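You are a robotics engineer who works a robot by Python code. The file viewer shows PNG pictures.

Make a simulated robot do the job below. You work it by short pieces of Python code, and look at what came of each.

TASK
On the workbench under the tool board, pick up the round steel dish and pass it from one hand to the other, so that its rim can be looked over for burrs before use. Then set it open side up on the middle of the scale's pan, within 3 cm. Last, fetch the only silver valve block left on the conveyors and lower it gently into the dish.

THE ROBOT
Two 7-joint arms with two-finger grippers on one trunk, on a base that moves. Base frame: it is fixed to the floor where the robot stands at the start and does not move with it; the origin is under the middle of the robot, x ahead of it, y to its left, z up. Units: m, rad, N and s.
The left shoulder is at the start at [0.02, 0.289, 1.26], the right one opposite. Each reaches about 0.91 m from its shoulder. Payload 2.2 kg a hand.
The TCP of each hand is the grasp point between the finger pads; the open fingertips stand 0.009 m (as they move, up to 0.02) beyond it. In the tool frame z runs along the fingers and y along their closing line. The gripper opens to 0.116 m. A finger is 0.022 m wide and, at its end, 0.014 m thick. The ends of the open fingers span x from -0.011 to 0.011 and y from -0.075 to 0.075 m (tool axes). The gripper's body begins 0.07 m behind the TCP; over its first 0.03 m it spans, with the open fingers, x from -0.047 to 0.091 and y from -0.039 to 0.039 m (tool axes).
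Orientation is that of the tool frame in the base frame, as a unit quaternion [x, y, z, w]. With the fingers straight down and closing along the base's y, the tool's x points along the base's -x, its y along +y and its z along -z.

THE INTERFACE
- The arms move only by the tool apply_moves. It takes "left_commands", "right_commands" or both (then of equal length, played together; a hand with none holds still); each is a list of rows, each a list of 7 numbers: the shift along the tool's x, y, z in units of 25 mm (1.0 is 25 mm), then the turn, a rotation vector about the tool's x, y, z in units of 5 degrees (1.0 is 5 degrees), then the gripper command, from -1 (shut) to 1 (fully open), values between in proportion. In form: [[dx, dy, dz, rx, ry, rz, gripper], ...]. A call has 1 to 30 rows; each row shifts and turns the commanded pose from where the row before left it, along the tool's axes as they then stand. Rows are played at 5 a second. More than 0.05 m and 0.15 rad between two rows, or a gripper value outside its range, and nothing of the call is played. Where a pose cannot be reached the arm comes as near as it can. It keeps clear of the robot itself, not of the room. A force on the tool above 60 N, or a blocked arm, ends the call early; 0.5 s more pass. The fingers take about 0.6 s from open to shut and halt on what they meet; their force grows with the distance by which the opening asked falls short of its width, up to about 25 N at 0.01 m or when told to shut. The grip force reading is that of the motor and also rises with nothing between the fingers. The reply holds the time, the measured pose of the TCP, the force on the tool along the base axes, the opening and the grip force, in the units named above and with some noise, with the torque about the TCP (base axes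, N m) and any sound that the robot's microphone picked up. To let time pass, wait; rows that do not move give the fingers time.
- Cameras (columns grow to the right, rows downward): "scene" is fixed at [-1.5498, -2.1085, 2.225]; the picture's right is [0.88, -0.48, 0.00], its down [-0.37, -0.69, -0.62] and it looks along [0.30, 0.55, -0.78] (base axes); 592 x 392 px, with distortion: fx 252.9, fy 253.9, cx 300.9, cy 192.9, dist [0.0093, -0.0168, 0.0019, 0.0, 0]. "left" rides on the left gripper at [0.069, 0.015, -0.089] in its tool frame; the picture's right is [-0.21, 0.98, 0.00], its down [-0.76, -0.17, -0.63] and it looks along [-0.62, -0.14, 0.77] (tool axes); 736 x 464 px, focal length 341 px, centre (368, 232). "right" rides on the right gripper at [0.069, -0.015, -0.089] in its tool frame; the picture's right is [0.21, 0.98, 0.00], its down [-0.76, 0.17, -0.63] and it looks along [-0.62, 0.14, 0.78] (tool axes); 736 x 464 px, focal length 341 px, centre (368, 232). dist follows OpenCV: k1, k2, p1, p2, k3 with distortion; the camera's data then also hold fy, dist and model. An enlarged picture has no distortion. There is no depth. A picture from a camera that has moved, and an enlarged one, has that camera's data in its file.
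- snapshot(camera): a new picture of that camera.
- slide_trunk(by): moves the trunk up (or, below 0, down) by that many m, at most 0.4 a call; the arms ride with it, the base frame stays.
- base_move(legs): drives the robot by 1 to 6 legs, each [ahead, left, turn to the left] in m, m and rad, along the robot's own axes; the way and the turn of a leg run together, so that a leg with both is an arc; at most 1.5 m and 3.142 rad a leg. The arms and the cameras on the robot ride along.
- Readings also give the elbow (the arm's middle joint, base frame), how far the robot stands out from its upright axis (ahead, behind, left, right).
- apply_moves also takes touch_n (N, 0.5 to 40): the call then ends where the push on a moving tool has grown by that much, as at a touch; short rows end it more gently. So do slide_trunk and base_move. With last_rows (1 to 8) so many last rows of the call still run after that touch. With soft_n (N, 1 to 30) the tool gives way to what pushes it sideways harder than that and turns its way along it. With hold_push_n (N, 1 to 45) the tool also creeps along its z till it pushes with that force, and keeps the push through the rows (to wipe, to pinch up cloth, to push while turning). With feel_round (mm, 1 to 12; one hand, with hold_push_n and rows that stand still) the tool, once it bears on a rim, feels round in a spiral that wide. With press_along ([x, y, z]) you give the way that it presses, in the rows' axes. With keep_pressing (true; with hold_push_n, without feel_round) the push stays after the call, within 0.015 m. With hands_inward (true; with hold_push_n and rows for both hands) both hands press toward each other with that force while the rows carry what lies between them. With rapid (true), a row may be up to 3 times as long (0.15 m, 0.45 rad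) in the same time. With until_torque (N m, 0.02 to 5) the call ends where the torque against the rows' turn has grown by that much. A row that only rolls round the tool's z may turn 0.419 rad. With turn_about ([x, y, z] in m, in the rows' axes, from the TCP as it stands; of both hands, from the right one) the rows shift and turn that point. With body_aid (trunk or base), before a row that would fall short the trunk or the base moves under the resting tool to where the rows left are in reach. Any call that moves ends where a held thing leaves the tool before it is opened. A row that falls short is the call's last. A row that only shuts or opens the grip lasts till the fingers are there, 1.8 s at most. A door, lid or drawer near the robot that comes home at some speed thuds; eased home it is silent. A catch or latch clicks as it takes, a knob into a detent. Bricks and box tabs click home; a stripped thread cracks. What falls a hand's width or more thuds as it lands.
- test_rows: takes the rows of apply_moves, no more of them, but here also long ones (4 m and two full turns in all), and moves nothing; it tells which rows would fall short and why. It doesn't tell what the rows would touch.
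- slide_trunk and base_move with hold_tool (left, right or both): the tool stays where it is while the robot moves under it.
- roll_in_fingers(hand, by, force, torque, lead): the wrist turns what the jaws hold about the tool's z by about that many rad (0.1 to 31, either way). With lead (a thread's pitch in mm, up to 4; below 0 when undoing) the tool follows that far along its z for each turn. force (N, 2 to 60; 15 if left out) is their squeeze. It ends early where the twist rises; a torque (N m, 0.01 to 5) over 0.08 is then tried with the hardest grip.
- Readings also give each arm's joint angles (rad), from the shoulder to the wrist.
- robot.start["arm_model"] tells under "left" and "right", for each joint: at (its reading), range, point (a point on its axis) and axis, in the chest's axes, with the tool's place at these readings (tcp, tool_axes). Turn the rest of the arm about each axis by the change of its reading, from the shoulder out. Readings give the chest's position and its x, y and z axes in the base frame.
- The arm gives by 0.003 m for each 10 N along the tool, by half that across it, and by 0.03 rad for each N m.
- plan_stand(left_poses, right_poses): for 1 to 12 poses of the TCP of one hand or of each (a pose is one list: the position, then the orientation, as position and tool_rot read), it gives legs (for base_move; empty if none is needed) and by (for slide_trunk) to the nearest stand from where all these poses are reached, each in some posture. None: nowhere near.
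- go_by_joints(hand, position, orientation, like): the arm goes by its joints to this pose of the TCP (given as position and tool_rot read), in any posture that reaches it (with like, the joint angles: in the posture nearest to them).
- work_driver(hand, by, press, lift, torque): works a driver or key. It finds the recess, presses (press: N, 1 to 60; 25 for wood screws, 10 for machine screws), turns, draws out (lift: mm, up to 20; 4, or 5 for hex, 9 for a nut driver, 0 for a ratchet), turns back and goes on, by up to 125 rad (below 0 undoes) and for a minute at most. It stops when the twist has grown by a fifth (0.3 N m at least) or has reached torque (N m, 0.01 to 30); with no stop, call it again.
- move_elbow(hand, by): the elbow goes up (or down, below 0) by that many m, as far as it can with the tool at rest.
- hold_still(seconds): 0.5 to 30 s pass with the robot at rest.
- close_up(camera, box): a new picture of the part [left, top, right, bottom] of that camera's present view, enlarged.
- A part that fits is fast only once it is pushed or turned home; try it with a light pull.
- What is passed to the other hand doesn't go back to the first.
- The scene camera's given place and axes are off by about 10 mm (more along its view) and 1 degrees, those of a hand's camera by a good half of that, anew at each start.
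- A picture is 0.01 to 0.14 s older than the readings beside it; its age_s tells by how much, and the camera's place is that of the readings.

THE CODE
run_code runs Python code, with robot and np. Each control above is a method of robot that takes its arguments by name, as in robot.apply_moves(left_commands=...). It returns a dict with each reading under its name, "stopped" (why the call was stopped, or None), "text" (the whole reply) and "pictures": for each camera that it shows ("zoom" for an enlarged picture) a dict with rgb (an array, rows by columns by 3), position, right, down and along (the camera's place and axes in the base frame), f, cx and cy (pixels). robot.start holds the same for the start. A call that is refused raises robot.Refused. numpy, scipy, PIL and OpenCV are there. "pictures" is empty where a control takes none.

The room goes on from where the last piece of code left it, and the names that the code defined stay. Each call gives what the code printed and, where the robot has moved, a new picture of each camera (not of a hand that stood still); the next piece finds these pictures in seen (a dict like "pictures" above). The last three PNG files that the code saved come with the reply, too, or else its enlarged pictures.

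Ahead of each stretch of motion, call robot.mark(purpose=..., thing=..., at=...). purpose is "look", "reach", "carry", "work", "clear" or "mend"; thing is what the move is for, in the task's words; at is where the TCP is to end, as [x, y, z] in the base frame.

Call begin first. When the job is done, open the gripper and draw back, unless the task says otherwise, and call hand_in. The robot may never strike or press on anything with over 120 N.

Request:
begin()

```text
The code runs in /workdir/runs/start0.
t: 0.0
left_position: [0.5116, 0.249, 1.1809]
left_tool_rot: [0.0, 1.0, 0.0, -0.001]
left_contact_force: [-0.9, 0.2, -0.1]
left_wrist_torque: [0.04, -0.03, 0.02]
left_opening: 0.1142
left_grip_force: 0.1
left_joint angles: [2.651, -0.037, 0.073, 1.717, -0.003, -0.93, 0.084]
left_elbow: [0.2177, 0.2746, 1.5671]
right_position: [0.4207, -0.2183, 1.201]
right_tool_rot: [0.0, 1.0, 0.0, -0.001]
right_contact_force: [0.3, 0.6, 0.6]
right_wrist_torque: [-0.01, 0.0, -0.03]
right_opening: 0.1144
right_grip_force: 0.1
right_joint angles: [2.756, 0.328, 0.478, 2.005, -0.555, -0.99, 0.689]
right_elbow: [0.1771, -0.3931, 1.5736]
trunk travel left (down, up): [-0.403, 0.087]
robot x, y, heading: [0.0016, -0.0014, 0.002]
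stands out: [0.559, 0.275, 0.347, 0.467]
chest position: [0.0051, -0.0013, 1.2591]
chest axes: [[1.0, 0.0, -0.0037], [0.0, 1.0, 0.0004], [0.0037, -0.0004, 1.0]]
at 0 s; pictures: scene, right, left
```

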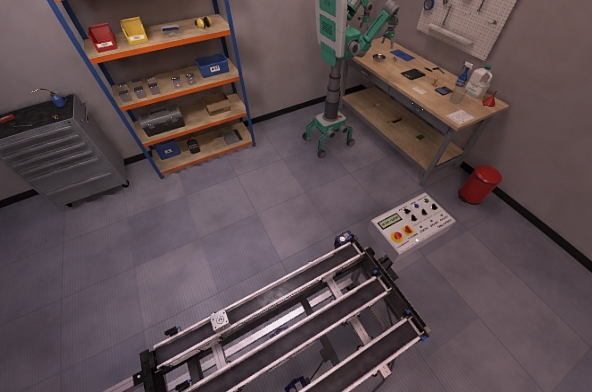

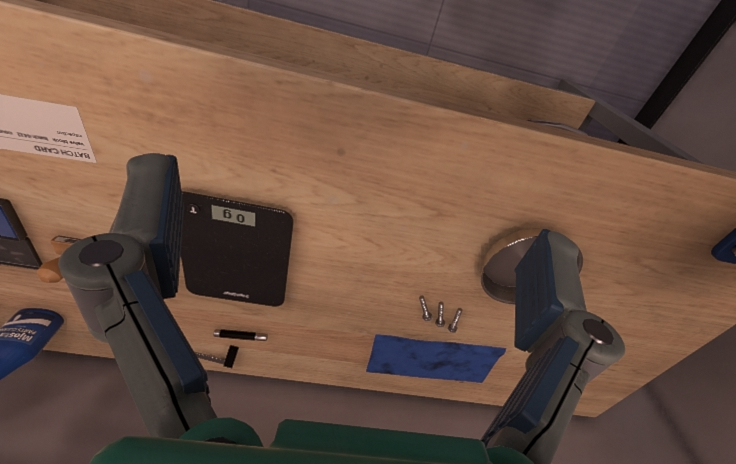

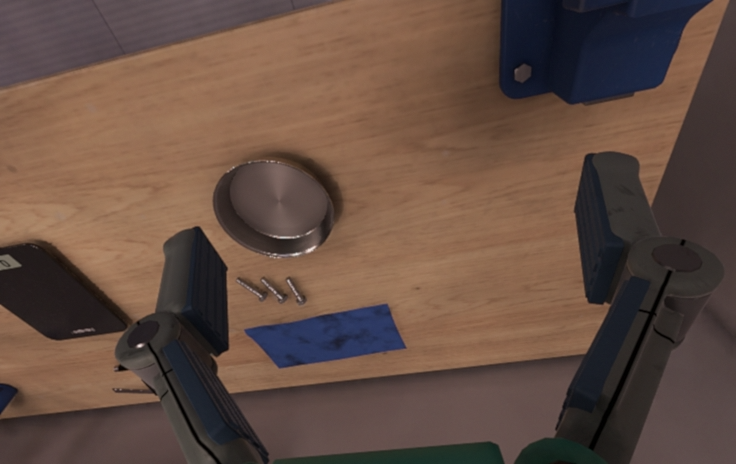

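```python
s=robot.start
print(s.keys())
for k,p in s['pictures'].items():
    print(k,{a:(b if a!='rgb' else b.shape) for a,b in p.items()})
print(s['arm_model'])
from PIL import Image
def save(p,name,scale=1):
    im=Image.fromarray(np.asarray(p['rgb']).astype(np.uint8))
    if scale!=1: im=im.resize((int(im.width*scale),int(im.height*scale)),Image.LANCZOS)
    im.save(name)
z1=robot.close_up(camera='scene',box=[340,20,520,140]); save(z1['pictures']['zoom'],'a.png')
z2=robot.close_up(camera='scene',box=[100,220,440,392]); save(z2['pictures']['zoom'],'b.png')
z3=robot.close_up(camera='scene',box=[180,290,270,350]); save(z3['pictures']['zoom'],'c.png')
print({a:(b if a!='rgb' else b.shape) for a,b in z3['pictures']['zoom'].items()})
```

```text
dict_keys(['stopped', 'text', 't', 'left_position', 'left_tool_rot', 'left_contact_force', 'left_wrist_torque', 'left_opening', 'left_grip_force', 'left_joint angles', 'left_elbow', 'right_position', 'right_tool_rot', 'right_contact_force', 'right_wrist_torque', 'right_opening', 'right_grip_force', 'right_joint angles', 'right_elbow', 'trunk travel left (down, up)', 'robot x, y, heading', 'stands out', 'chest position', 'chest axes', 'pictures', 'arm_model'])
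scene {'position': array([-1.5498, -2.1085,  2.225 ]), 'right': array([ 0.8794, -0.476 ,  0.    ]), 'down': array([-0.3731, -0.6893, -0.621 ]), 'along': array([ 0.2956,  0.5461, -0.7838]), 'f': 252.9, 'cx': 300.9, 'cy': 192.9, 'fy': 253.9, 'dist': array([ 0.0093, -0.0168,  0.0019,  0.    ,  0.    ]), 'model': 'radial', 'age_s': 0.02, 'rgb': (392, 592, 3)}
right {'position': array([ 0.3524, -0.2319,  1.2906]), 'right': array([-2.135e-01,  9.769e-01,  6.000e-04]), 'down': array([0.7566, 0.1649, 0.6327]), 'along': array([ 0.618 ,  0.1356, -0.7744]), 'f': 340.8, 'cx': 368.0, 'cy': 232.0, 'age_s': 0.045, 'rgb': (464, 736, 3)}
left {'position': array([0.4423, 0.2633, 1.2684]), 'right': array([ 0.216 ,  0.9764, -0.    ]), 'down': array([ 0.7568, -0.1674,  0.6319]), 'along': array([ 0.617 , -0.1364, -0.7751]), 'f': 340.8, 'cx': 368.0, 'cy': 232.0, 'age_s': 0.041, 'rgb': (464, 736, 3)}
{'left': {'at': [2.65098, -0.03613, 0.07261, 1.71705, -0.00332, -0.92991, 0.0829], 'range': [[-1.15192, 2.96706], [-0.40143, 2.56563], [-2.56563, 2.56563], [0.03491, 2.51327], [-2.86234, 2.86234], [-2.00713, 2.00713], [-3.00197, 3.00197]], 'point': [[0.0153, 0.2162, 0.001], [0.0153, 0.2891, 0.001], [0.0664, 0.2852, 0.0974], [0.2131, 0.2738, 0.3078], [0.3179, 0.2652, 0.2693], [0.5013, 0.25, 0.1339], [0.5016, 0.25, 0.0789]], 'axis': [[0.0, -1.0, 0.0004], [-0.8838, 0.0002, 0.4679], [-0.4676, 0.0357, -0.8832], [0.0809, 0.9967, -0.0025], [-0.8027, 0.0666, 0.5926], [-0.0828, -0.9966, -0.0002], [-0.0065, 0.0004, 1.0]], 'slides': [False, False, False, False, False, False, False], 'tcp': [0.5026, 0.2499, -0.0737], 'tool_axes': [[-1.0, 0.0, -0.0065], [0.0, 1.0, -0.0004], [0.0065, -0.0004, -1.0]]}, 'right': {'at': [2.755, 0.3283, 0.47892, 2.00521, -0.55432, -0.9889, 0.68958], 'range': [[-1.15192, 2.96706], [-0.40143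, 2.56563], [-2.56563, 2.56563], [0.03491, 2.51327], [-2.86234, 2.86234], [-2.00713, 2.00713], [-3.00197, 3.00197]], 'point': [[0.0153, -0.2151, 0.0012], [0.0153, -0.2881, 0.0012], [0.054, -0.3232, 0.0971], [0.1715, -0.3916, 0.3148], [0.2628, -0.3379, 0.2785], [0.4109, -0.2165, 0.1539], [0.4113, -0.2166, 0.0989]], 'axis': [[0.0, -1.0, 0.0004], [0.9276, -0.0002, -0.3736], [0.3536, -0.322, 0.8782], [-0.3206, 0.8403, 0.4372], [0.6482, 0.5312, -0.5456], [0.6361, -0.7716, 0.0046], [0.0066, -0.0004, -1.0]], 'slides': [False, False, False, False, False, False, False], 'tcp': [0.4123, -0.2166, -0.0537], 'tool_axes': [[-1.0, 0.0002, -0.0066], [0.0002, 1.0, -0.0004], [0.0066, -0.0004, -1.0]]}}
{'position': array([-1.5498, -2.1085,  2.225 ]), 'right': array([ 0.8794, -0.476 ,  0.    ]), 'down': array([-0.3731, -0.6893, -0.621 ]), 'along': array([ 0.2956,  0.5461, -0.7838]), 'f': 1665.2, 'cx': 794.4, 'cy': -634.0, 'age_s': 0.02, 'rgb': (393, 592, 3)}
at 0 s; pictures: a.png, b.png, c.png
```

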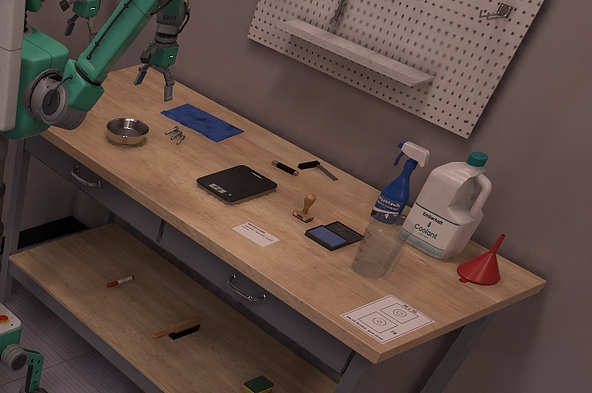

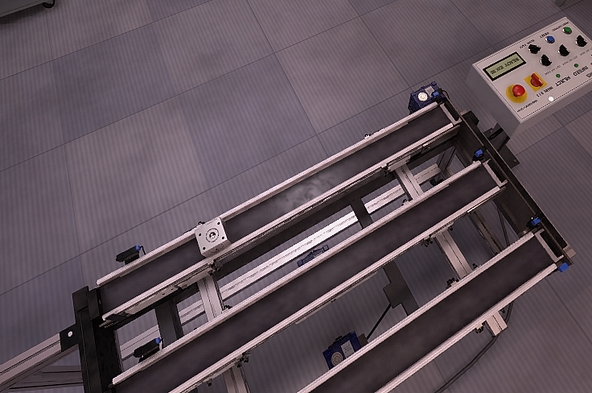

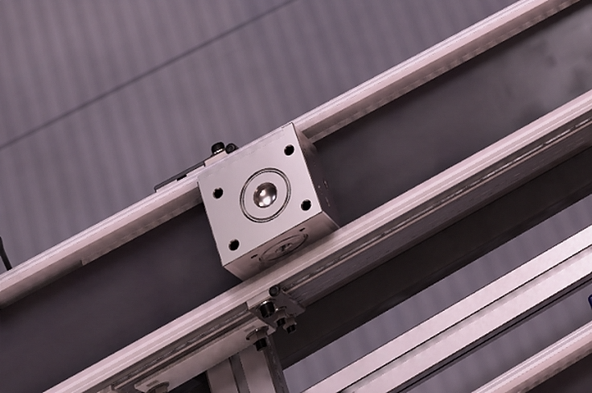

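```python
import cv2
from scipy.spatial.transform import Rotation as Rot
from scipy.optimize import least_squares
def ray(p,u,v):
    if 'dist' in p and p.get('dist') is not None:
        K=np.array([[p['f'],0,p['cx']],[0,p.get('fy',p['f']),p['cy']],[0,0,1]])
        x,y=cv2.undistortPoints(np.array([[[u,v]]],float),K,np.array(p['dist'],float))[0,0]
    else:
        x=(u-p['cx'])/p['f']; y=(v-p['cy'])/p.get('fy',p['f'])
    d=x*np.array(p['right'])+y*np.array(p['down'])+np.array(p['along'])
    return np.array(p['position'],float), d/np.linalg.norm(d)
def onz(p,u,v,z):
    o,d=ray(p,u,v); return o+d*(z-o[2])/d[2]
def proj(p,X):
    X=np.atleast_2d(X)-np.array(p['position'])
    x=X@np.array(p['right']);y=X@np.array(p['down']);z=X@np.array(p['along'])
    x=x/z;y=y/z
    if 'dist' in p and p.get('dist') is not None:
        k1,k2,p1,p2,k3=p['dist'];r2=x*x+y*y
        g=1+k1*r2+k2*r2**2+k3*r2**3
        x,y=x*g+2*p1*x*y+p2*(r2+2*x*x), y*g+p1*(r2+2*y*y)+2*p2*x*y
    return np.stack([p['cx']+p['f']*x,p['cy']+p.get('fy',p['f'])*y],1)
def tri(obs):
    A=np.zeros((3,3));b=np.zeros(3);rs=[]
    for p,u,v in obs:
        o,d=ray(p,u,v);M=np.eye(3)-np.outer(d,d);A+=M;b+=M@o;rs.append((o,d))
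    X=np.linalg.solve(A,b)
    return X,[float(np.linalg.norm(np.cross(X-o,d))) for o,d in rs]
def zoom(cam,box,name):
    p=robot.close_up(camera=cam,box=box)['pictures']['zoom']; save(p,name); return p
P0=s['pictures']
zl=zoom('left',[195,140,355,320],'a.png')
zr=zoom('right',[400,210,600,350],'b.png')
zs=zoom('scene',[360,42,420,82],'c.png')
for p in (zl,zr,zs): print(p['rgb'].shape,p['f'],p['cx'],p['cy'])
```

```text
(464, 736, 3) 878.6 607.7 237.2
(464, 736, 3) 1129.7 -69.5 72.9
(393, 592, 3) 2462.8 -573.2 1469.4
at 0 s; pictures: a.png, b.png, c.png
```

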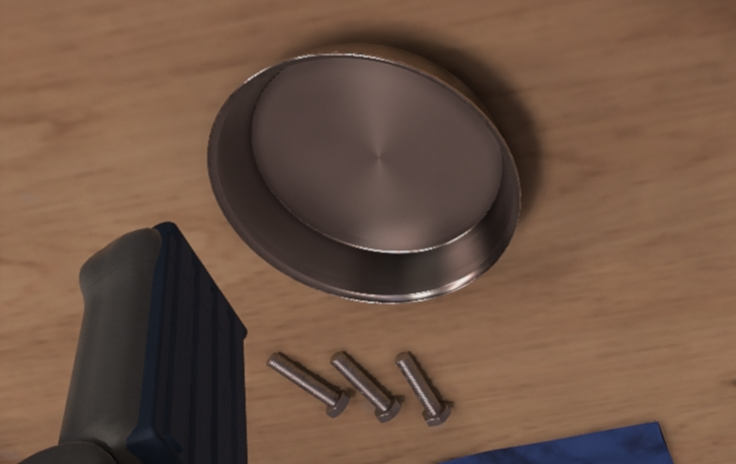

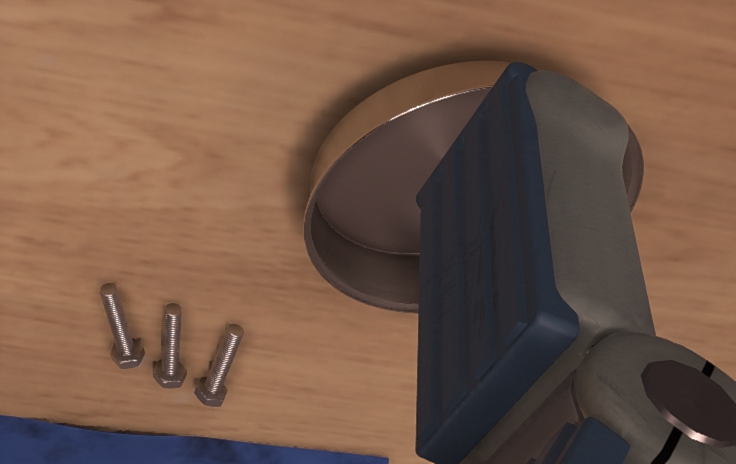

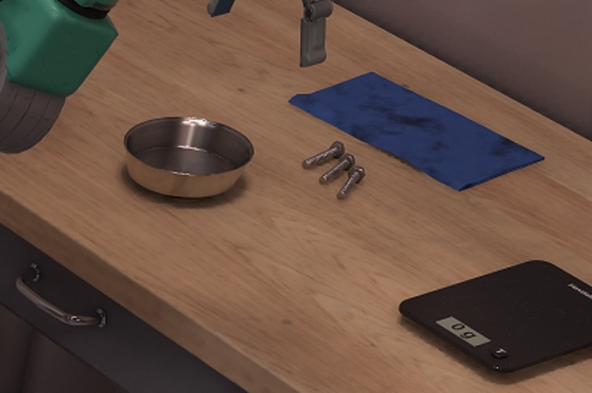

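```python
L,Rr,S=P0['left'],P0['right'],P0['scene']
for a,b,c in [((273,358),(108,289),(341,196)),((338,356),(173,309),(323,181)),((403,357),(236,329),(306,164))]:
    print(tri([(zl,*a),(zr,*b)]), tri([(zl,*a),(zr,*b),(zs,*c)]))
for a,b in [((245,329),(375,335)),((388,304),(505,348)),((406,348),(482,382)),((279,367),(366,371))]:
    print(tri([(L,*a),(Rr,*b)]))
zr2=zoom('right',[150,180,330,320],'a.png')
zl2=zoom('left',[0,225,150,350],'b.png')
zs2=zoom('scene',[392,60,434,88],'c.png')
```

```text
(array([ 0.80076965, -0.03376855,  0.88569281]), [0.0024067923054691466, 0.002406792305469114]) (array([ 0.79194923, -0.02996425,  0.89435637]), [0.0035556573654108724, 0.00793188377475764, 0.005985351411578665])
(array([0.80892742, 0.00683945, 0.88540098]), [0.0029032938933682387, 0.0029032938933685223]) (array([0.80007393, 0.01004546, 0.89392358]), [0.0036237760877090037, 0.008118466943524394, 0.006086508095811382])
(array([0.81765194, 0.04737857, 0.88610389]), [0.002624564891117876, 0.0026245648911178187]) (array([0.80829464, 0.05007234, 0.89531928]), [0.0035568118915941986, 0.008334429747659772, 0.006482121562409289])
(array([ 0.93820888, -0.08826244,  0.88116011]), [0.003173345194053527, 0.003173345194053435])
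(array([0.92434427, 0.19340689, 0.88140733]), [0.0036766827131975125, 0.0036766827131977193])
(array([1.06740195, 0.20443144, 0.88331064]), [0.0037828300956822994, 0.003782830095682146])
(array([ 1.08197854, -0.07643751,  0.88144436]), [0.002751323668239464, 0.002751323668239394])
at 0 s; pictures: a.png, b.png, c.png
```

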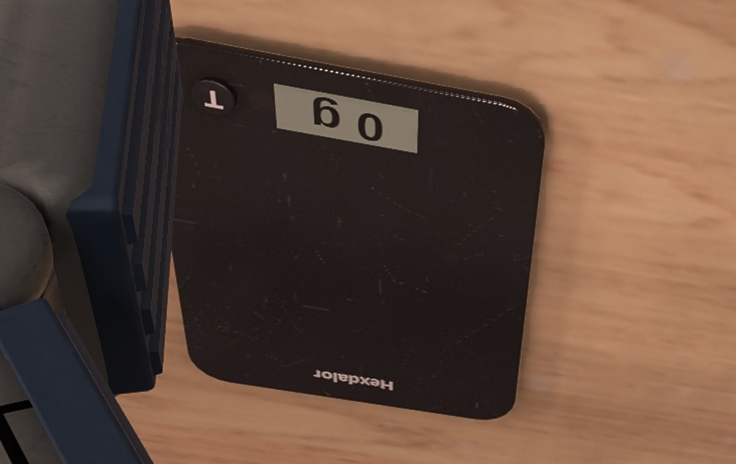

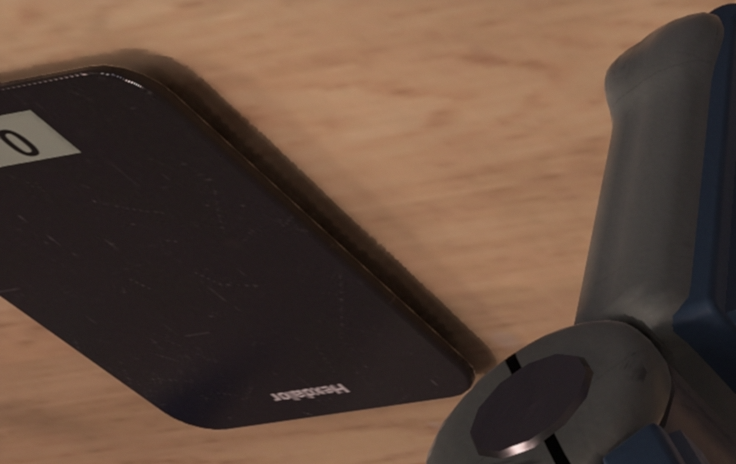

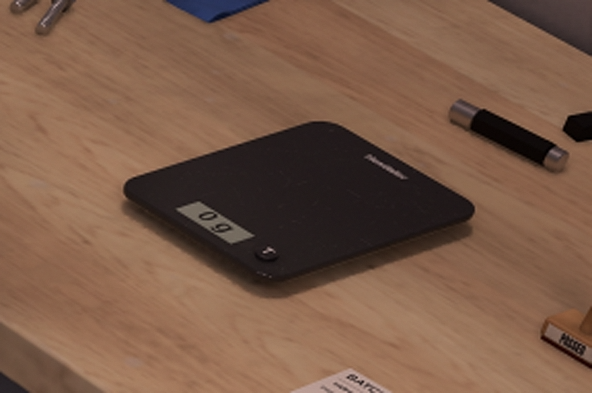

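```python
print('lcd corners',tri([(zr2,418,110),(zl2,31,111)]),tri([(zr2,417,153),(zl2,81,152)]))
print('logo',tri([(zr2,353,381),(zl2,311,392)]))
for z in (0.90,0.91):
  print(z,[np.round(onz(zr2,*a,z),4) for a in [(546,103),(512,423),(192,376),(176,38),(172,240),(214,97),(274,85),(418,110),(417,153)]])
  print(z,[np.round(onz(zs2,*a,z),4) for a in [(116,186),(325,116),(484,209),(266,284)]])
# dish rim
rimL=[(208,155),(216,117),(245,82),(290,60),(340,54),(390,62),(440,83),(480,114),(508,155),(521,200),(513,240),(490,270),(450,293),(400,303),(350,299),(300,280),(255,248),(222,205)]
rimR=[(305,228),(312,195),(340,157),(390,118),(440,97),(485,87),(315,268),(350,296),(400,310),(643,165),(637,198)]
rimS=[(124,141),(140,124),(185,116),(230,127),(254,152),(240,169),(195,177),(150,167)]
def res(q,sets):
    out=[]
    for p,pts in sets:
        for a in pts:
            X=onz(p,*a,q[2]); out.append(np.hypot(X[0]-q[0],X[1]-q[1])-q[3])
    return out
f=least_squares(res,[0.68,0.06,0.92,0.07],args=([(zl,rimL),(zr,rimR)],)); print(f.x,np.round(f.fun,4))
for z in (0.88,0.885,0.89): print('floor centre',onz(zl,379,157,z))
flo=[(252,130),(262,95),(262,180),(300,222),(350,246),(400,252),(450,241),(490,210),(503,165)]
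for z in (0.885,):
  g=least_squares(lambda q:res([q[0],q[1],z,q[2]],[(zl,flo)]),[0.68,0.06,0.06]);print(g.x)
for z in (0.92,0.93,0.94):
  g=least_squares(lambda q:res([q[0],q[1],z,q[2]],[(zs,rimS)]),[0.68,0.06,0.06]);print('S',z,g.x)
print('bench edge',[np.round(onz(L,*a,0.883),3) for a in [(0,89),(338,0)]],[np.round(onz(Rr,*a,0.883),3) for a in [(60,10),(735,178)]])
zs3=zoom('scene',[369,50,390,64],'a.png')
zs4=zoom('scene',[280,0,420,170],'b.png')
```

```text
lcd corners (array([ 0.66279016, -0.32648421,  0.90177454]), [0.00030127127085072665, 0.0003012712708505533]) (array([ 0.68641213, -0.32665843,  0.90174661]), [0.0005068678131812011, 0.000506867813181169])
logo (array([ 0.85085086, -0.35864665,  0.90005343]), [0.0004766657343776862, 0.00047666573437763333])
0.9 [array([ 0.6492, -0.2739,  0.9   ]), array([ 0.8691, -0.2751,  0.9   ]), array([ 0.8655, -0.441 ,  0.9   ]), array([ 0.6486, -0.4235,  0.9   ]), array([ 0.7662, -0.4391,  0.9   ]), array([ 0.676 , -0.4114,  0.9   ]), array([ 0.6642, -0.3862,  0.9   ]), array([ 0.6646, -0.327 ,  0.9   ]), array([ 0.6886, -0.3272,  0.9   ])]
0.9 [array([ 0.6583, -0.2574,  0.9   ]), array([ 0.8814, -0.2499,  0.9   ]), array([ 0.8808, -0.4186,  0.9   ]), array([ 0.6538, -0.4241,  0.9   ])]
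0.91 [array([ 0.6416, -0.2728,  0.91  ]), array([ 0.8559, -0.274 ,  0.91  ]), array([ 0.8524, -0.4357,  0.91  ]), array([ 0.641 , -0.4186,  0.91  ]), array([ 0.7556, -0.4338,  0.91  ]), array([ 0.6678, -0.4068,  0.91  ]), array([ 0.6562, -0.3822,  0.91  ]), array([ 0.6566, -0.3246,  0.91  ]), array([ 0.68  , -0.3248,  0.91  ])]
0.91 [array([ 0.6416, -0.2714,  0.91  ]), array([ 0.8631, -0.264 ,  0.91  ]), array([ 0.8624, -0.4314,  0.91  ]), array([ 0.6371, -0.4368,  0.91  ])]
[0.66647954 0.09436911 0.92354954 0.07455121] [ 0.0009  0.0019  0.0022  0.0022  0.002   0.0013  0.0008  0.0002 -0.0008
 -0.0004 -0.0007 -0.0016 -0.0027 -0.0029 -0.0026 -0.0031 -0.0027 -0.0013
  0.002   0.0014 -0.0006 -0.0015 -0.0029 -0.0039  0.0043  0.0048  0.0052
 -0.0018  0.0001]
floor centre [0.6716204  0.08827492 0.88      ]
floor centre [0.66866829 0.09052808 0.885     ]
floor centre [0.66571617 0.09278123 0.89      ]
[0.66974772 0.089635   0.06476983]
S 0.92 [0.67746934 0.12141768 0.07713172]
S 0.93 [0.66040214 0.10433019 0.07654067]
S 0.94 [0.64333494 0.0872427  0.07594963]
bench edge [array([ 0.467, -0.152,  0.883]), array([0.469, 0.229, 0.883])] [array([ 0.462, -0.525,  0.883]), array([0.477, 0.31 , 0.883])]
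at 0 s; pictures: a.png, b.png
```

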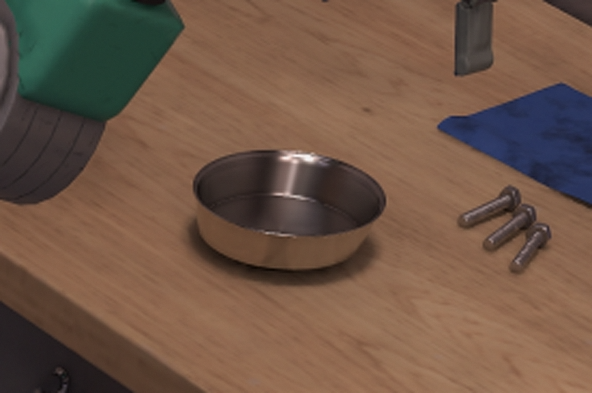

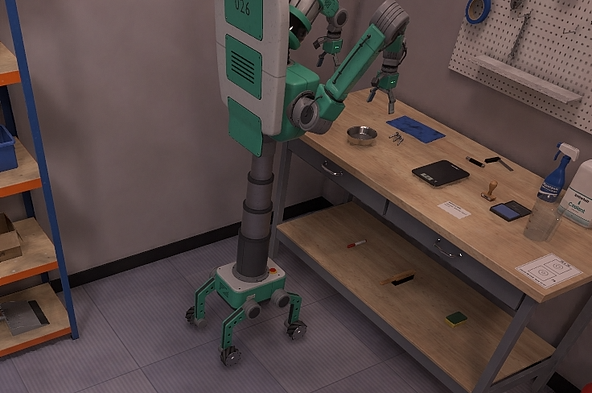

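```python
print('wheels',[np.round(onz(zs4,*a,0.04),3) for a in [(189,318),(231,358),(297,330)]])
print('bench leg',[np.round(onz(zs4,*a,0.0),3) for a in [(275,258)]],np.round(onz(S,422,186,0),3),np.round(onz(S,461,163,0),3))
zb=z3['pictures']['zoom']
for z in (0.8,0.9,1.0):
    c=np.array([onz(zb,*a,z) for a in [(196,175),(292,121),(322,211),(222,267)]])
    print(z,c.mean(0),[round(np.linalg.norm(c[i]-c[i-1]),4) for i in range(4)],c[1]-c[0])
RD=Rot.from_quat([0,1,0,0])
def Rw(ax,deg): return Rot.from_euler(ax,deg,degrees=True)
RL=Rw('x',-12)*RD; RR=Rw('x',12)*RD
print(RL.as_matrix())
def pose(p,R): return list(map(float,p))+list(map(float,R.as_quat()))
print(robot.plan_stand(left_poses=[pose([0.668,0.165,0.916],RL),pose([0.66,0.0,1.06],RL)],right_poses=[pose([0.66,-0.145,1.06],RR),pose([0.77,-0.43,0.935],RR),pose([0.77,-0.45,1.05],RR)]))
```

```text
wheels [array([-0.246,  0.221,  0.04 ]), array([-0.207, -0.182,  0.04 ]), array([ 0.244, -0.164,  0.04 ])]
bench leg [array([0.567, 0.527, 0.   ])] [ 0.559 -1.129  0.   ] [ 1.258 -1.085  0.   ]
0.8 [-1.77520635 -1.64236128  0.8       ] [np.float64(0.0733), np.float64(0.079), np.float64(0.0748), np.float64(0.0797)] [7.89912734e-02 2.67935697e-03 2.22044605e-16]
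0.9 [-1.75938836 -1.67507277  0.9       ] [np.float64(0.0682), np.float64(0.0735), np.float64(0.0696), np.float64(0.0741)] [0.07344803 0.00249133 0.        ]
1.0 [-1.74357037 -1.70778426  1.        ] [np.float64(0.063), np.float64(0.0679), np.float64(0.0643), np.float64(0.0685)] [0.06790478 0.00230331 0.        ]
[[-1.          0.          0.        ]
 [ 0.          0.9781476  -0.20791169]
 [-0.         -0.20791169 -0.9781476 ]]
{'stopped': None, 'text': 'legs: [[0.225, -0.075, 0.0]]\nby: 0.0', 'legs': [[0.225, -0.075, 0.0]], 'by': 0.0, 'pictures': {}}
at 0 s; pictures: scene
```

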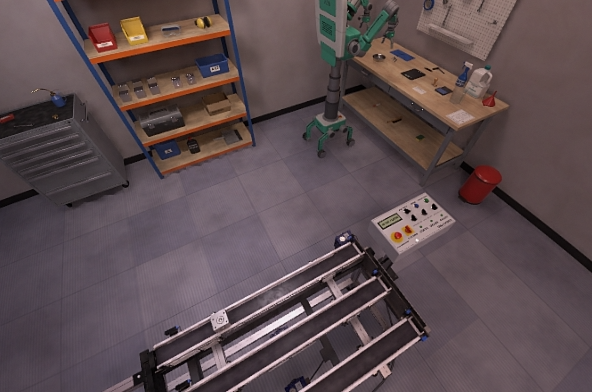

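```python
AM=s['arm_model']
def fk(h,q):
    m=AM[h];R=np.eye(3);t=np.zeros(3);pts=[]
    for i in range(7):
        a=np.array(m['axis'][i]);a/=np.linalg.norm(a);p=np.array(m['point'][i])
        pts.append(R@p+t)
        Ri=Rot.from_rotvec(a*(q[i]-m['at'][i])).as_matrix()
        t=R@(p-Ri@p)+t;R=R@Ri
    return R@np.array(m['tcp'])+t, R@np.array(m['tool_axes']).T, np.array(pts)
for e in (0.035,0.3,0.5,0.7,1.0,1.717):
    q=np.array(AM['left']['at']);q[3]=e;_,_,pts=fk('left',q);print(e,np.linalg.norm(pts[5]-pts[1]))
def wd(h,p,R,base=(0,0,0),cz=1.26):
    c,sn=np.cos(base[2]),np.sin(base[2]);sy=0.289 if h=='left' else -0.289
    sh=np.array([base[0]+c*0.019-sn*sy,base[1]+sn*0.019+c*sy,cz])
    return np.linalg.norm(np.array(p)-0.2076*R.as_matrix()[:,2]-sh)
for bx in (0.1,0.15,0.2):
    b=(bx,-0.08,0)
    print(bx,wd('left',[0.668,0.165,0.916],RL,b),wd('right',[0.77,-0.43,0.935],RR,b),wd('right',[0.77,-0.357,0.95],RD,b))
# lower shelf front edge
print('shelf corner',tri([(Rr,594,101),(zs4,277,226)]))
print('top corner far',tri([(Rr,594,416),(zs4,348,89)]))
print('drawer handle',tri([(Rr,555,124),(zs,58,318)]))
```

```text
0.035 0.7009837810550011
0.3 0.7015108689843704
0.5 0.6937709484204803
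0.7 0.6791106460399974
1.0 0.6444852747122475
1.717 0.505370697690282
0.1 0.5668022714025588 0.6704620375029893 0.6591136169128962
0.15 0.5185217592995495 0.6220284107118097 0.6097792715401205
0.2 0.4706004832839634 0.5738635236122435 0.5605628956682739
shelf corner (array([0.54240964, 0.51623021, 0.23952727]), [0.003956300427630409, 0.003956300427630262])
top corner far (array([-1.52694899, -2.08435992,  2.21101282]), [0.002095875299875926, 0.002095875299876174])
drawer handle (array([0.4930321 , 0.09095761, 0.77494914]), [0.005082734223371636, 0.005082734223371679])
at 0 s; pictures: none, as the robot has not moved
```

```python
robot.mark(purpose='reach',thing='round steel dish',at=[0.668,0.165,0.916])
st=robot.base_move(legs=[[0.15,-0.08,0.0]])
print(st['text'])
```

```text
t: 2.1
left_position: [0.6612, 0.1689, 1.1811]
left_tool_rot: [0.0, 1.0, 0.001, -0.001]
left_contact_force: [0.3, 0.0, 0.6]
left_wrist_torque: [-0.01, -0.04, 0.0]
left_opening: 0.1142
left_grip_force: 0.0
left_joint angles: [2.651, -0.037, 0.073, 1.717, -0.003, -0.93, 0.084]
left_elbow: [0.3692, 0.1902, 1.5645]
right_position: [0.5716, -0.298, 1.2027]
right_tool_rot: [0.0, 1.0, 0.001, -0.001]
right_contact_force: [0.4, 0.2, -0.5]
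right_wrist_torque: [-0.04, -0.04, -0.01]
right_opening: 0.1144
right_grip_force: 0.1
right_joint angles: [2.754, 0.328, 0.48, 2.005, -0.553, -0.99, 0.689]
right_elbow: [0.3274, -0.4727, 1.5737]
trunk travel left (down, up): [-0.403, 0.087]
robot x, y, heading: [0.1505, -0.0825, -0.002]
stands out: [0.558, 0.295, 0.347, 0.468]
chest position: [0.1552, -0.0816, 1.2585]
chest axes: [[1.0, 0.0014, -0.0033], [-0.0014, 1.0, 0.0011], [0.0033, -0.001, 1.0]]
at 2 s; pictures: scene, right, left
```

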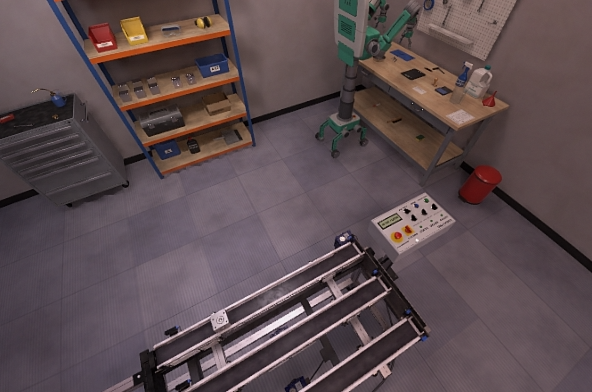

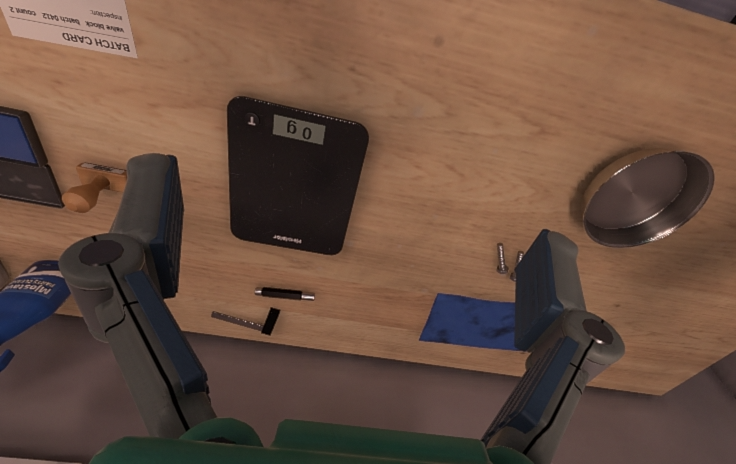

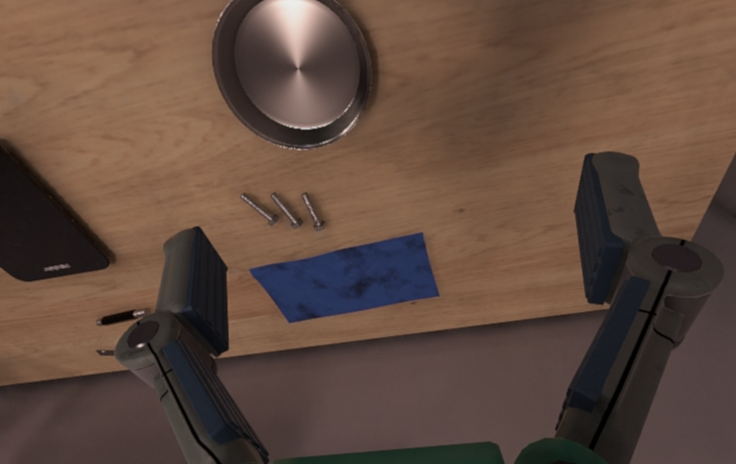

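```python
L1,R1=seen['left'],seen['right']
zl3=zoom('left',[180,0,420,240],'a.png')
zr3=zoom('right',[480,130,736,290],'b.png')
zr4=zoom('right',[200,85,400,265],'c.png')
```

```text
at 2 s; pictures: a.png, b.png, c.png
```

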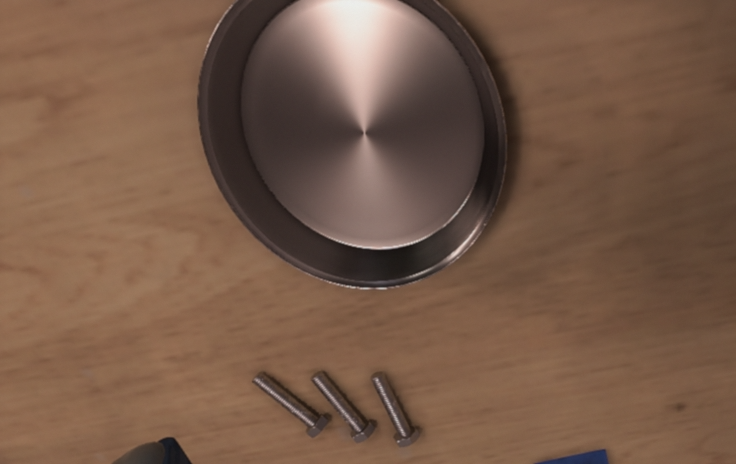

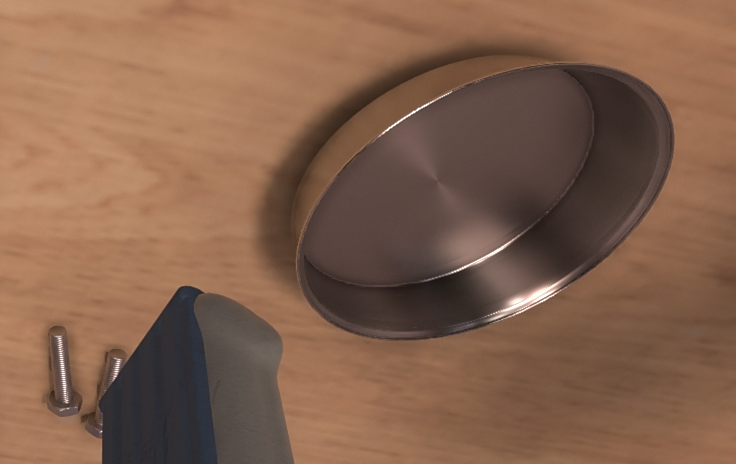

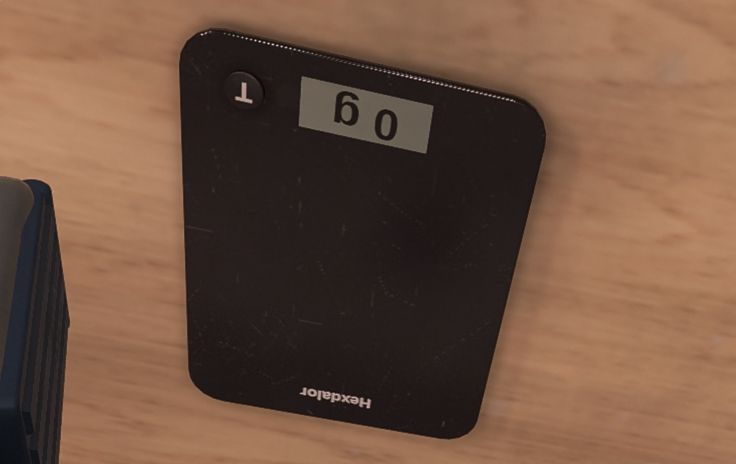

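```python
CAL={'left':np.zeros(6),'right':np.zeros(6),'scene':np.zeros(6)}
def cor(p,cam,c=None):
    c=CAL[cam] if c is None else c
    M=np.array([p['right'],p['down'],p['along']]).T
    M2=M@Rot.from_rotvec(c[:3]).as_matrix()
    q=dict(p);q['position']=np.array(p['position'])+M@c[3:];q['right'],q['down'],q['along']=M2.T
    return q
l,r,sc='left','right','scene'
PTS={
 'dishc':[(l,zl,379,157),(l,zl3,365,132),(r,zr3,437,180)],
 'b1':[(l,zl,273,358),(r,zr,108,289),(sc,zs,341,196),(l,zl3,259,378),(r,zr3,57,331)],
 'b2':[(l,zl,338,356),(r,zr,173,309),(sc,zs,323,181),(l,zl3,319,376),(r,zr3,116,354)],
 'b3':[(l,zl,403,357),(r,zr,236,329),(sc,zs,306,164),(l,zl3,379,377)],
 'c1':[(l,L,245,329),(r,Rr,375,335),(l,L1,250,270),(r,R1,438,293),(sc,zs,460,191)],
 'c2':[(l,zl,659,422),(r,Rr,505,348),(l,zl3,606,450),(sc,zs,288,101)],
 'c3':[(l,L,406,348),(r,Rr,482,382),(l,L1,439,296),(sc,zs,372,71)],
 'c4':[(l,L,279,367),(r,Rr,366,371),(l,L1,289,322),(r,R1,419,340),(sc,zs,545,158)],
 'lcd1':[(r,zr2,418,110),(l,zl2,31,111),(r,zr4,433,105),(sc,zs2,176,209)],
 'lcd2':[(r,zr2,417,153),(l,zl2,81,152),(r,zr4,426,153),(sc,zs2,197,201)],
 'lcd3':[(r,zr2,274,85),(r,zr4,302,76),(sc,zs2,233,244)],
 'lcd4':[(r,zr2,277,128),(r,zr4,299,126),(sc,zs2,254,235)],
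 'logo':[(r,zr2,353,381),(l,zl2,311,392),(r,zr4,336,398),(sc,zs2,386,167)],
 'knot':[(r,Rr,340,152),(r,R1,438,41)],
 'card':[(r,Rr,96,163),(r,R1,137,58)],
 'corner':[(r,Rr,594,417),(r,R1,662,395)],
}
rimL3=[(198,100),(204,55),(222,15),(208,160),(235,215),(280,260),(330,284),(380,289),(430,277),(470,247),(497,200),(507,145),(500,90),(480,45),(450,8)]
rimR3=[(296,265),(305,225),(335,180),(380,136),(440,96),(500,72),(560,62),(620,69),(660,95),(675,140),(663,190),(630,235),(580,278),(520,313),(460,333),(400,340),(345,330),(310,303)]
RIMS=[(l,zl,rimL),(r,zr,rimR),(l,zl3,rimL3),(r,zr3,rimR3),(sc,zs,rimS)]
def bundle():
    names=list(PTS);X0=[tri([(p,u,v) for c,p,u,v in PTS[n]])[0] for n in names]
    x0=np.r_[np.zeros(18),np.ravel(X0),0.668,0.092,0.923,0.075]
    def F(x):
        C={l:x[:6],r:x[6:12],sc:x[12:18]};out=[]
        for c in C:
            k=1.0 if c==sc else 0.55
            out+=list(C[c][:3]/(0.012*k))+list(C[c][3:]/(0.007*k))
        for i,n in enumerate(names):
            X=x[18+3*i:21+3*i]
            for c,p,u,v in PTS[n]:
                e=(proj(cor(p,c,C[c]),X)[0]-[u,v])/np.hypot(1.0,p['f']*0.0015);out+=list(e)
        q=x[-4:]
        for c,p,pts in RIMS:
            out+=list(np.array(res(q,[(cor(p,c,C[c]),pts)]))/(0.0015 if c!=sc else 0.003))
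        out+=list((q[:2]-x[18:20])/0.0005)
        return np.array(out)
    f=least_squares(F,x0,loss='soft_l1');x=f.x
    cov=np.linalg.inv(f.jac.T@f.jac);sd=np.sqrt(np.diag(cov))
    CAL[l],CAL[r],CAL[sc]=x[:6],x[6:12],x[12:18]
    print('rms',np.sqrt(np.mean(f.fun**2)),'max',np.abs(f.fun).max())
    for c in CAL: print(c,np.round(CAL[c],4))
    for i,n in enumerate(names): print(n,np.round(x[18+3*i:21+3*i],4),np.round(sd[18+3*i:21+3*i],4))
    print('rim',np.round(x[-4:],4),np.round(sd[-4:],4))
    return {n:x[18+3*i:21+3*i] for i,n in enumerate(names)},x[-4:]
XP,rim=bundle()
```

```text
rms 0.41579128619331623 max 2.3931033670254687
left [-0.0089  0.0002 -0.0016 -0.0017 -0.0001  0.0012]
right [-0.003  -0.0053 -0.0158  0.0012 -0.0003 -0.0006]
scene [-0.0034  0.0031  0.0026  0.0006 -0.0042 -0.0003]
dishc [0.6677 0.0918 0.8943] [0.003  0.0033 0.0033]
b1 [ 0.8019 -0.0344  0.8882] [0.0031 0.0034 0.0034]
b2 [0.8101 0.006  0.8874] [0.0031 0.0034 0.0035]
b3 [0.8185 0.0466 0.8883] [0.0033 0.0034 0.0037]
c1 [ 0.9368 -0.0874  0.8865] [0.0037 0.0036 0.0039]
c2 [0.9204 0.192  0.8851] [0.004  0.0036 0.0045]
c3 [1.0626 0.2031 0.8888] [0.0054 0.0039 0.0049]
c4 [ 1.0804 -0.0753  0.8881] [0.0043 0.0037 0.0043]
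lcd1 [ 0.6664 -0.3286  0.904 ] [0.0031 0.0033 0.0034]
lcd2 [ 0.69   -0.3285  0.9044] [0.0032 0.0033 0.0035]
lcd3 [ 0.6664 -0.3877  0.9044] [0.0034 0.0034 0.0043]
lcd4 [ 0.6902 -0.3878  0.9042] [0.0035 0.0034 0.0042]
logo [ 0.8532 -0.3585  0.9053] [0.0034 0.0034 0.0038]
knot [ 0.5558 -0.227   0.8852] [0.0033 0.0035 0.0054]
card [ 0.6438 -0.54    0.8884] [0.0042 0.0051 0.0069]
corner [1.1501 0.5613 0.8967] [0.0166 0.0195 0.0101]
rim [0.6677 0.0919 0.9244 0.0748] [0.003  0.0033 0.0032 0.0003]
at 2 s; pictures: none, as the robot has not moved
```

```python
from scipy.spatial.transform import Slerp
from scipy.interpolate import BSpline
GR={'left':1.0,'right':1.0}
def gw(w): return float(np.clip(2*w/0.116-1,-1,1))
def cur(h): return np.array(st[h+'_position'],float),Rot.from_quat(st[h+'_tool_rot'])
def ease(n,a=0.3):
    t=np.linspace(0,1,201);v=np.minimum(1,np.minimum(t,1-t)/a);c=np.r_[0,np.cumsum((v[1:]+v[:-1])/2)];c/=c[-1]
    return np.interp(np.arange(1,n+1)/n,t,c)
def path(h,ctrl,R1,n,g=None,rspan=(0,1),gspan=(0,1),start=None):
    p0,R0=cur(h) if start is None else start
    C=np.array([p0]+[np.array(c,float) for c in ctrl]);k=min(2,len(C)-1)
    kn=np.r_[[0]*k,np.linspace(0,1,len(C)-k+1),[1]*k];Q=BSpline(kn,C,k)(np.linspace(0,1,400))
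    d=np.r_[0,np.cumsum(np.linalg.norm(np.diff(Q,axis=0),axis=1)+1e-12)];d/=d[-1]
    R1=R0 if R1 is None else R1
    sl=Slerp([0,1],Rot.concatenate([R0,R1]));g0=GR[h];g1=g0 if g is None else g
    out=[]
    for u in ease(n):
        p=np.array([np.interp(u,d,Q[:,i]) for i in range(3)])
        a=np.clip((u-rspan[0])/(rspan[1]-rspan[0]),0,1);b=np.clip((u-gspan[0])/(gspan[1]-gspan[0]),0,1)
        out.append((p,sl(a),g0+(g1-g0)*b))
    return out
def rows(h,poses,start=None):
    p,R=cur(h) if start is None else start;out=[]
    for p1,R1,g in poses:
        out.append([float(v) for v in np.r_[R.inv().apply(p1-p)/0.025,(R.inv()*R1).as_rotvec(degrees=True)/5,np.clip(g,-1,1)]]);p,R=p1,R1
    return out
def brief(x=None):
    x=st if x is None else x
    print('stopped',x['stopped'],'t',x.get('t'))
    for h in ('left','right'):
        print(h,x[h+'_position'],x[h+'_tool_rot'],'F',x[h+'_contact_force'],'T',x[h+'_wrist_torque'],'open',x[h+'_opening'],'grip',x[h+'_grip_force'],'q',x[h+'_joint angles'])
    for ln in x['text'].split('\n'):
        if not ln.startswith(('t:','left_pos','left_tool','left_cont','left_wr','left_op','left_gr','left_jo','right_pos','right_tool','right_cont','right_wr','right_op','right_gr','right_jo','chest axes')): print(' ',ln)
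def mk(left=None,right=None):
    a={}
    if left is not None:a['left_commands']=rows('left',left)
    if right is not None:a['right_commands']=rows('right',right)
    return a
def test(left=None,right=None):
    a=mk(left,right)
    for k,v in a.items():
        v=np.array(v);print(k,len(v),'max step',np.linalg.norm(v[:,:3],axis=1).max()*0.025,'max turn',np.radians(np.linalg.norm(v[:,3:6],axis=1).max()*5))
    t=robot.test_rows(**a);print(t['text']);return t
def go(left=None,right=None,**kw):
    global st
    st=robot.apply_moves(**mk(left,right),**kw)
    if left is not None:GR['left']=left[-1][2]
    if right is not None:GR['right']=right[-1][2]
    brief()
def grip(h,g,n=1):
    global st
    st=robot.apply_moves(**{h+'_commands':[[0,0,0,0,0,0,g]]*n});GR[h]=g;brief()
RL=Rw('x',-10)*RD; RR=Rw('x',10)*RD
G=np.array([0.668,0.164,0.920])
pre=G-0.055*RL.as_matrix()[:,2]
pl=path('left',[G-0.12*RL.as_matrix()[:,2],pre],RL,9,g=gw(0.04),rspan=(0,0.85),gspan=(0,0.6))
t=test(left=pl);print({k:v for k,v in t.items() if k not in('text','pictures')})
robot.mark(purpose='reach',thing='round steel dish',at=G.tolist())
go(left=pl)
```

```text
left_commands 9 max step 0.03296516163295315 max turn 0.03296810906558854
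every row is in reach
{'stopped': None, 'every row is in reach': ''}
stopped None t 5.0
left [0.6665, 0.1738, 0.9743] [0.0, 0.996, -0.088, 0.001] F [0.1, 0.0, 0.4] T [-0.06, 0.01, 0.0] open 0.0387 grip 0.1 q [2.238, 0.129, 0.115, 1.745, 0.012, -0.499, -0.042]
right [0.5717, -0.2959, 1.2007] [0.0, 1.0, 0.0, -0.001] F [0.0, -0.1, 0.1] T [-0.01, -0.01, -0.02] open 0.1144 grip 0.0 q [2.756, 0.328, 0.48, 2.007, -0.553, -0.99, 0.689]
  left_elbow: [0.4715, 0.253, 1.4574]
  right_elbow: [0.3274, -0.4727, 1.5737]
  left joints allow a turn about the tool's z of: [3.84, -2.967]
  trunk travel left (down, up): [-0.403, 0.087]
  robot x, y, heading: [0.1505, -0.082, -0.002]
  stands out: [0.565, 0.295, 0.39, 0.467]
  chest position: [0.1558, -0.0797, 1.2584]
at 5 s; pictures: scene, left
```

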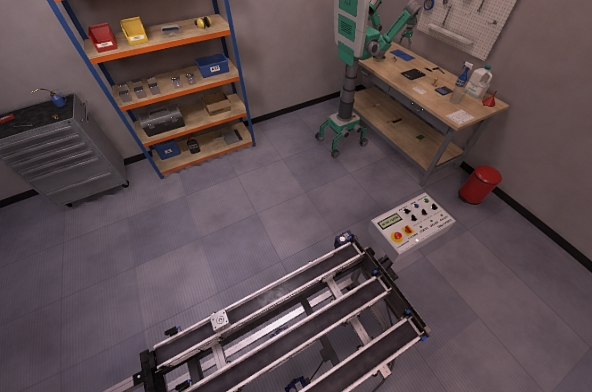

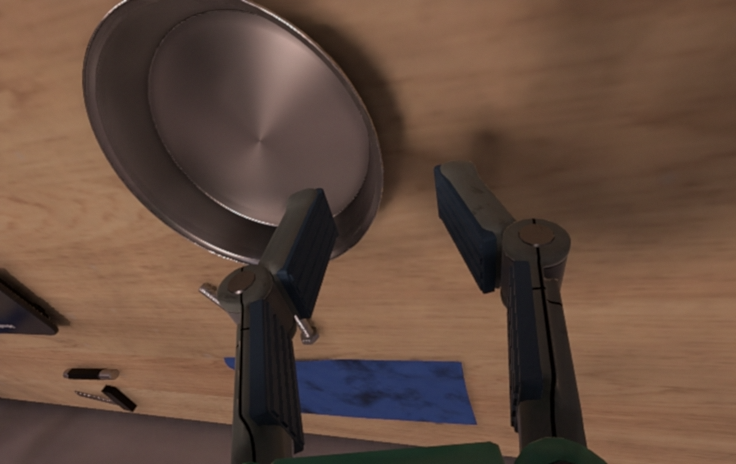

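```python
L2=seen['left']
PTS['dishc'].append((l,L2,260,141));PTS['c2'].append((l,L2,461,362));PTS['c3'].append((l,L2,476,424));PTS['b1'].append((l,L2,204,288))
rimL2=[(82,75),(86,25),(98,2),(90,122),(115,173),(160,219),(210,251),(245,263),(345,252),(372,222),(383,175),(376,130),(352,85),(310,40),(260,7)]
RIMS.append((l,L2,rimL2))
XP,rim=bundle()
flo2=[(148,85),(160,42),(200,13),(155,130),(185,177),(230,210),(270,224),(350,203),(369,155)]
g=least_squares(lambda q:res([q[0],q[1],XP['dishc'][2],q[2]],[(cor(L2,l),flo2)]),[0.68,0.06,0.06]);print(g.x,np.round(g.fun,4))
# finger tip in the tool frame
p,R=cur('left')
for uv in [(322,188),(440,165)]:
    o,d=ray(cor(L2,l),*uv);o=R.inv().apply(o-p);d=R.inv().apply(d);print(o+d*(0.011-o[0])/d[0])
zs5=zoom('scene',[360,36,408,68],'a.png')
```

```text
rms 0.4902782752614506 max 2.6194320374603266
left [-0.0049  0.005   0.0006 -0.0033 -0.0008  0.0031]
right [-0.0028 -0.0036 -0.0143  0.0005 -0.0034  0.003 ]
scene [-0.0033  0.0013  0.0054  0.0003 -0.0025 -0.0005]
dishc [0.6675 0.0921 0.8902] [0.0036 0.0034 0.0032]
b1 [ 0.8023 -0.0339  0.8832] [0.0037 0.0033 0.0032]
b2 [0.8102 0.0064 0.8826] [0.0037 0.0034 0.0033]
b3 [0.8188 0.0469 0.8834] [0.0038 0.0034 0.0036]
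c1 [ 0.9372 -0.087   0.881 ] [0.0042 0.0035 0.0036]
c2 [0.9214 0.1931 0.8803] [0.0043 0.0036 0.0039]
c3 [1.0656 0.2049 0.8822] [0.0054 0.0038 0.0041]
c4 [ 1.0813 -0.0748  0.8822] [0.0047 0.0036 0.0038]
lcd1 [ 0.6667 -0.3285  0.8979] [0.0037 0.0032 0.0028]
lcd2 [ 0.6903 -0.3284  0.8982] [0.0037 0.0032 0.0028]
lcd3 [ 0.6663 -0.3875  0.8988] [0.004  0.0032 0.004 ]
lcd4 [ 0.6901 -0.3877  0.8986] [0.004  0.0032 0.0039]
logo [ 0.8542 -0.3586  0.8984] [0.0039 0.0033 0.0029]
knot [ 0.5555 -0.2268  0.8803] [0.0038 0.0033 0.0053]
card [ 0.6438 -0.5401  0.8824] [0.0046 0.0049 0.0066]
corner [1.1495 0.561  0.8933] [0.0168 0.0195 0.0102]
rim [0.6674 0.0921 0.9202 0.075 ] [0.0036 0.0033 0.0032 0.0003]
[0.66784808 0.09128238 0.06392006] [-0.0007 -0.0003 -0.      0.0006  0.001  -0.0005 -0.0007  0.0002  0.0003]
[ 0.011      -0.01593579  0.01124113]
[0.011      0.02360741 0.01156015]
at 5 s; pictures: a.png
```

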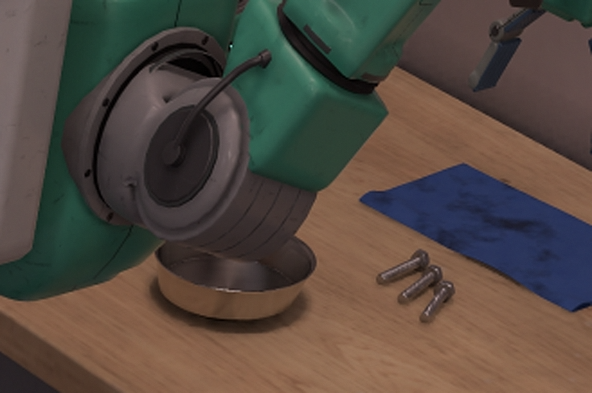

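```python
def toolcam(p,x,h):
    P=np.array(x[h+'_position']);R=Rot.from_quat(x[h+'_tool_rot']).inv();q=dict(p)
    q['position']=R.apply(np.array(p['position'])-P)
    for k in('right','down','along'):q[k]=R.apply(np.array(p[k]))
    return q
TL,TR=toolcam(L,s,l),toolcam(Rr,s,r)
print({k:np.round(TL[k],4) for k in('position','right','down','along')},{k:np.round(TR[k],4) for k in('position','right','down','along')})
def crops(items,name,w=40,k=6):
    ims=[]
    for p,u,v in items:
        im=Image.fromarray(np.asarray(p['rgb']).astype(np.uint8)).crop((u-w,v-w,u+w,v+w)).resize((2*w*k//2,2*w*k//2),Image.BICUBIC)
        a=np.clip(np.array(im)*1.8,0,255).astype(np.uint8);c=w*k//2;a[c,c-5:c+6]=[255,0,0];a[c-5:c+6,c]=[255,0,0];ims.append(a)
    n=(len(ims)+2)//3*3;ims+=[ims[0]*0]*(n-len(ims))
    Image.fromarray(np.vstack([np.hstack(ims[i:i+3]) for i in range(0,n,3)])).save(name)
crops([(L,143,332),(L,677,257),(L2,239,283),(L2,535,234),(Rr,101,253),(Rr,597,329)],'a.png')
```

```text
{'position': array([ 0.0695,  0.0143, -0.0874]), 'right': array([-2.160e-01,  9.764e-01, -4.000e-04]), 'down': array([-0.7555, -0.1674, -0.6334]), 'along': array([-0.6185, -0.1364,  0.7739])} {'position': array([ 0.0685, -0.0136, -0.0895]), 'right': array([ 2.135e-01,  9.769e-01, -2.000e-04]), 'down': array([-0.7553,  0.1649, -0.6342]), 'along': array([-0.6195,  0.1356,  0.7732])}
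at 5 s; pictures: a.png
```

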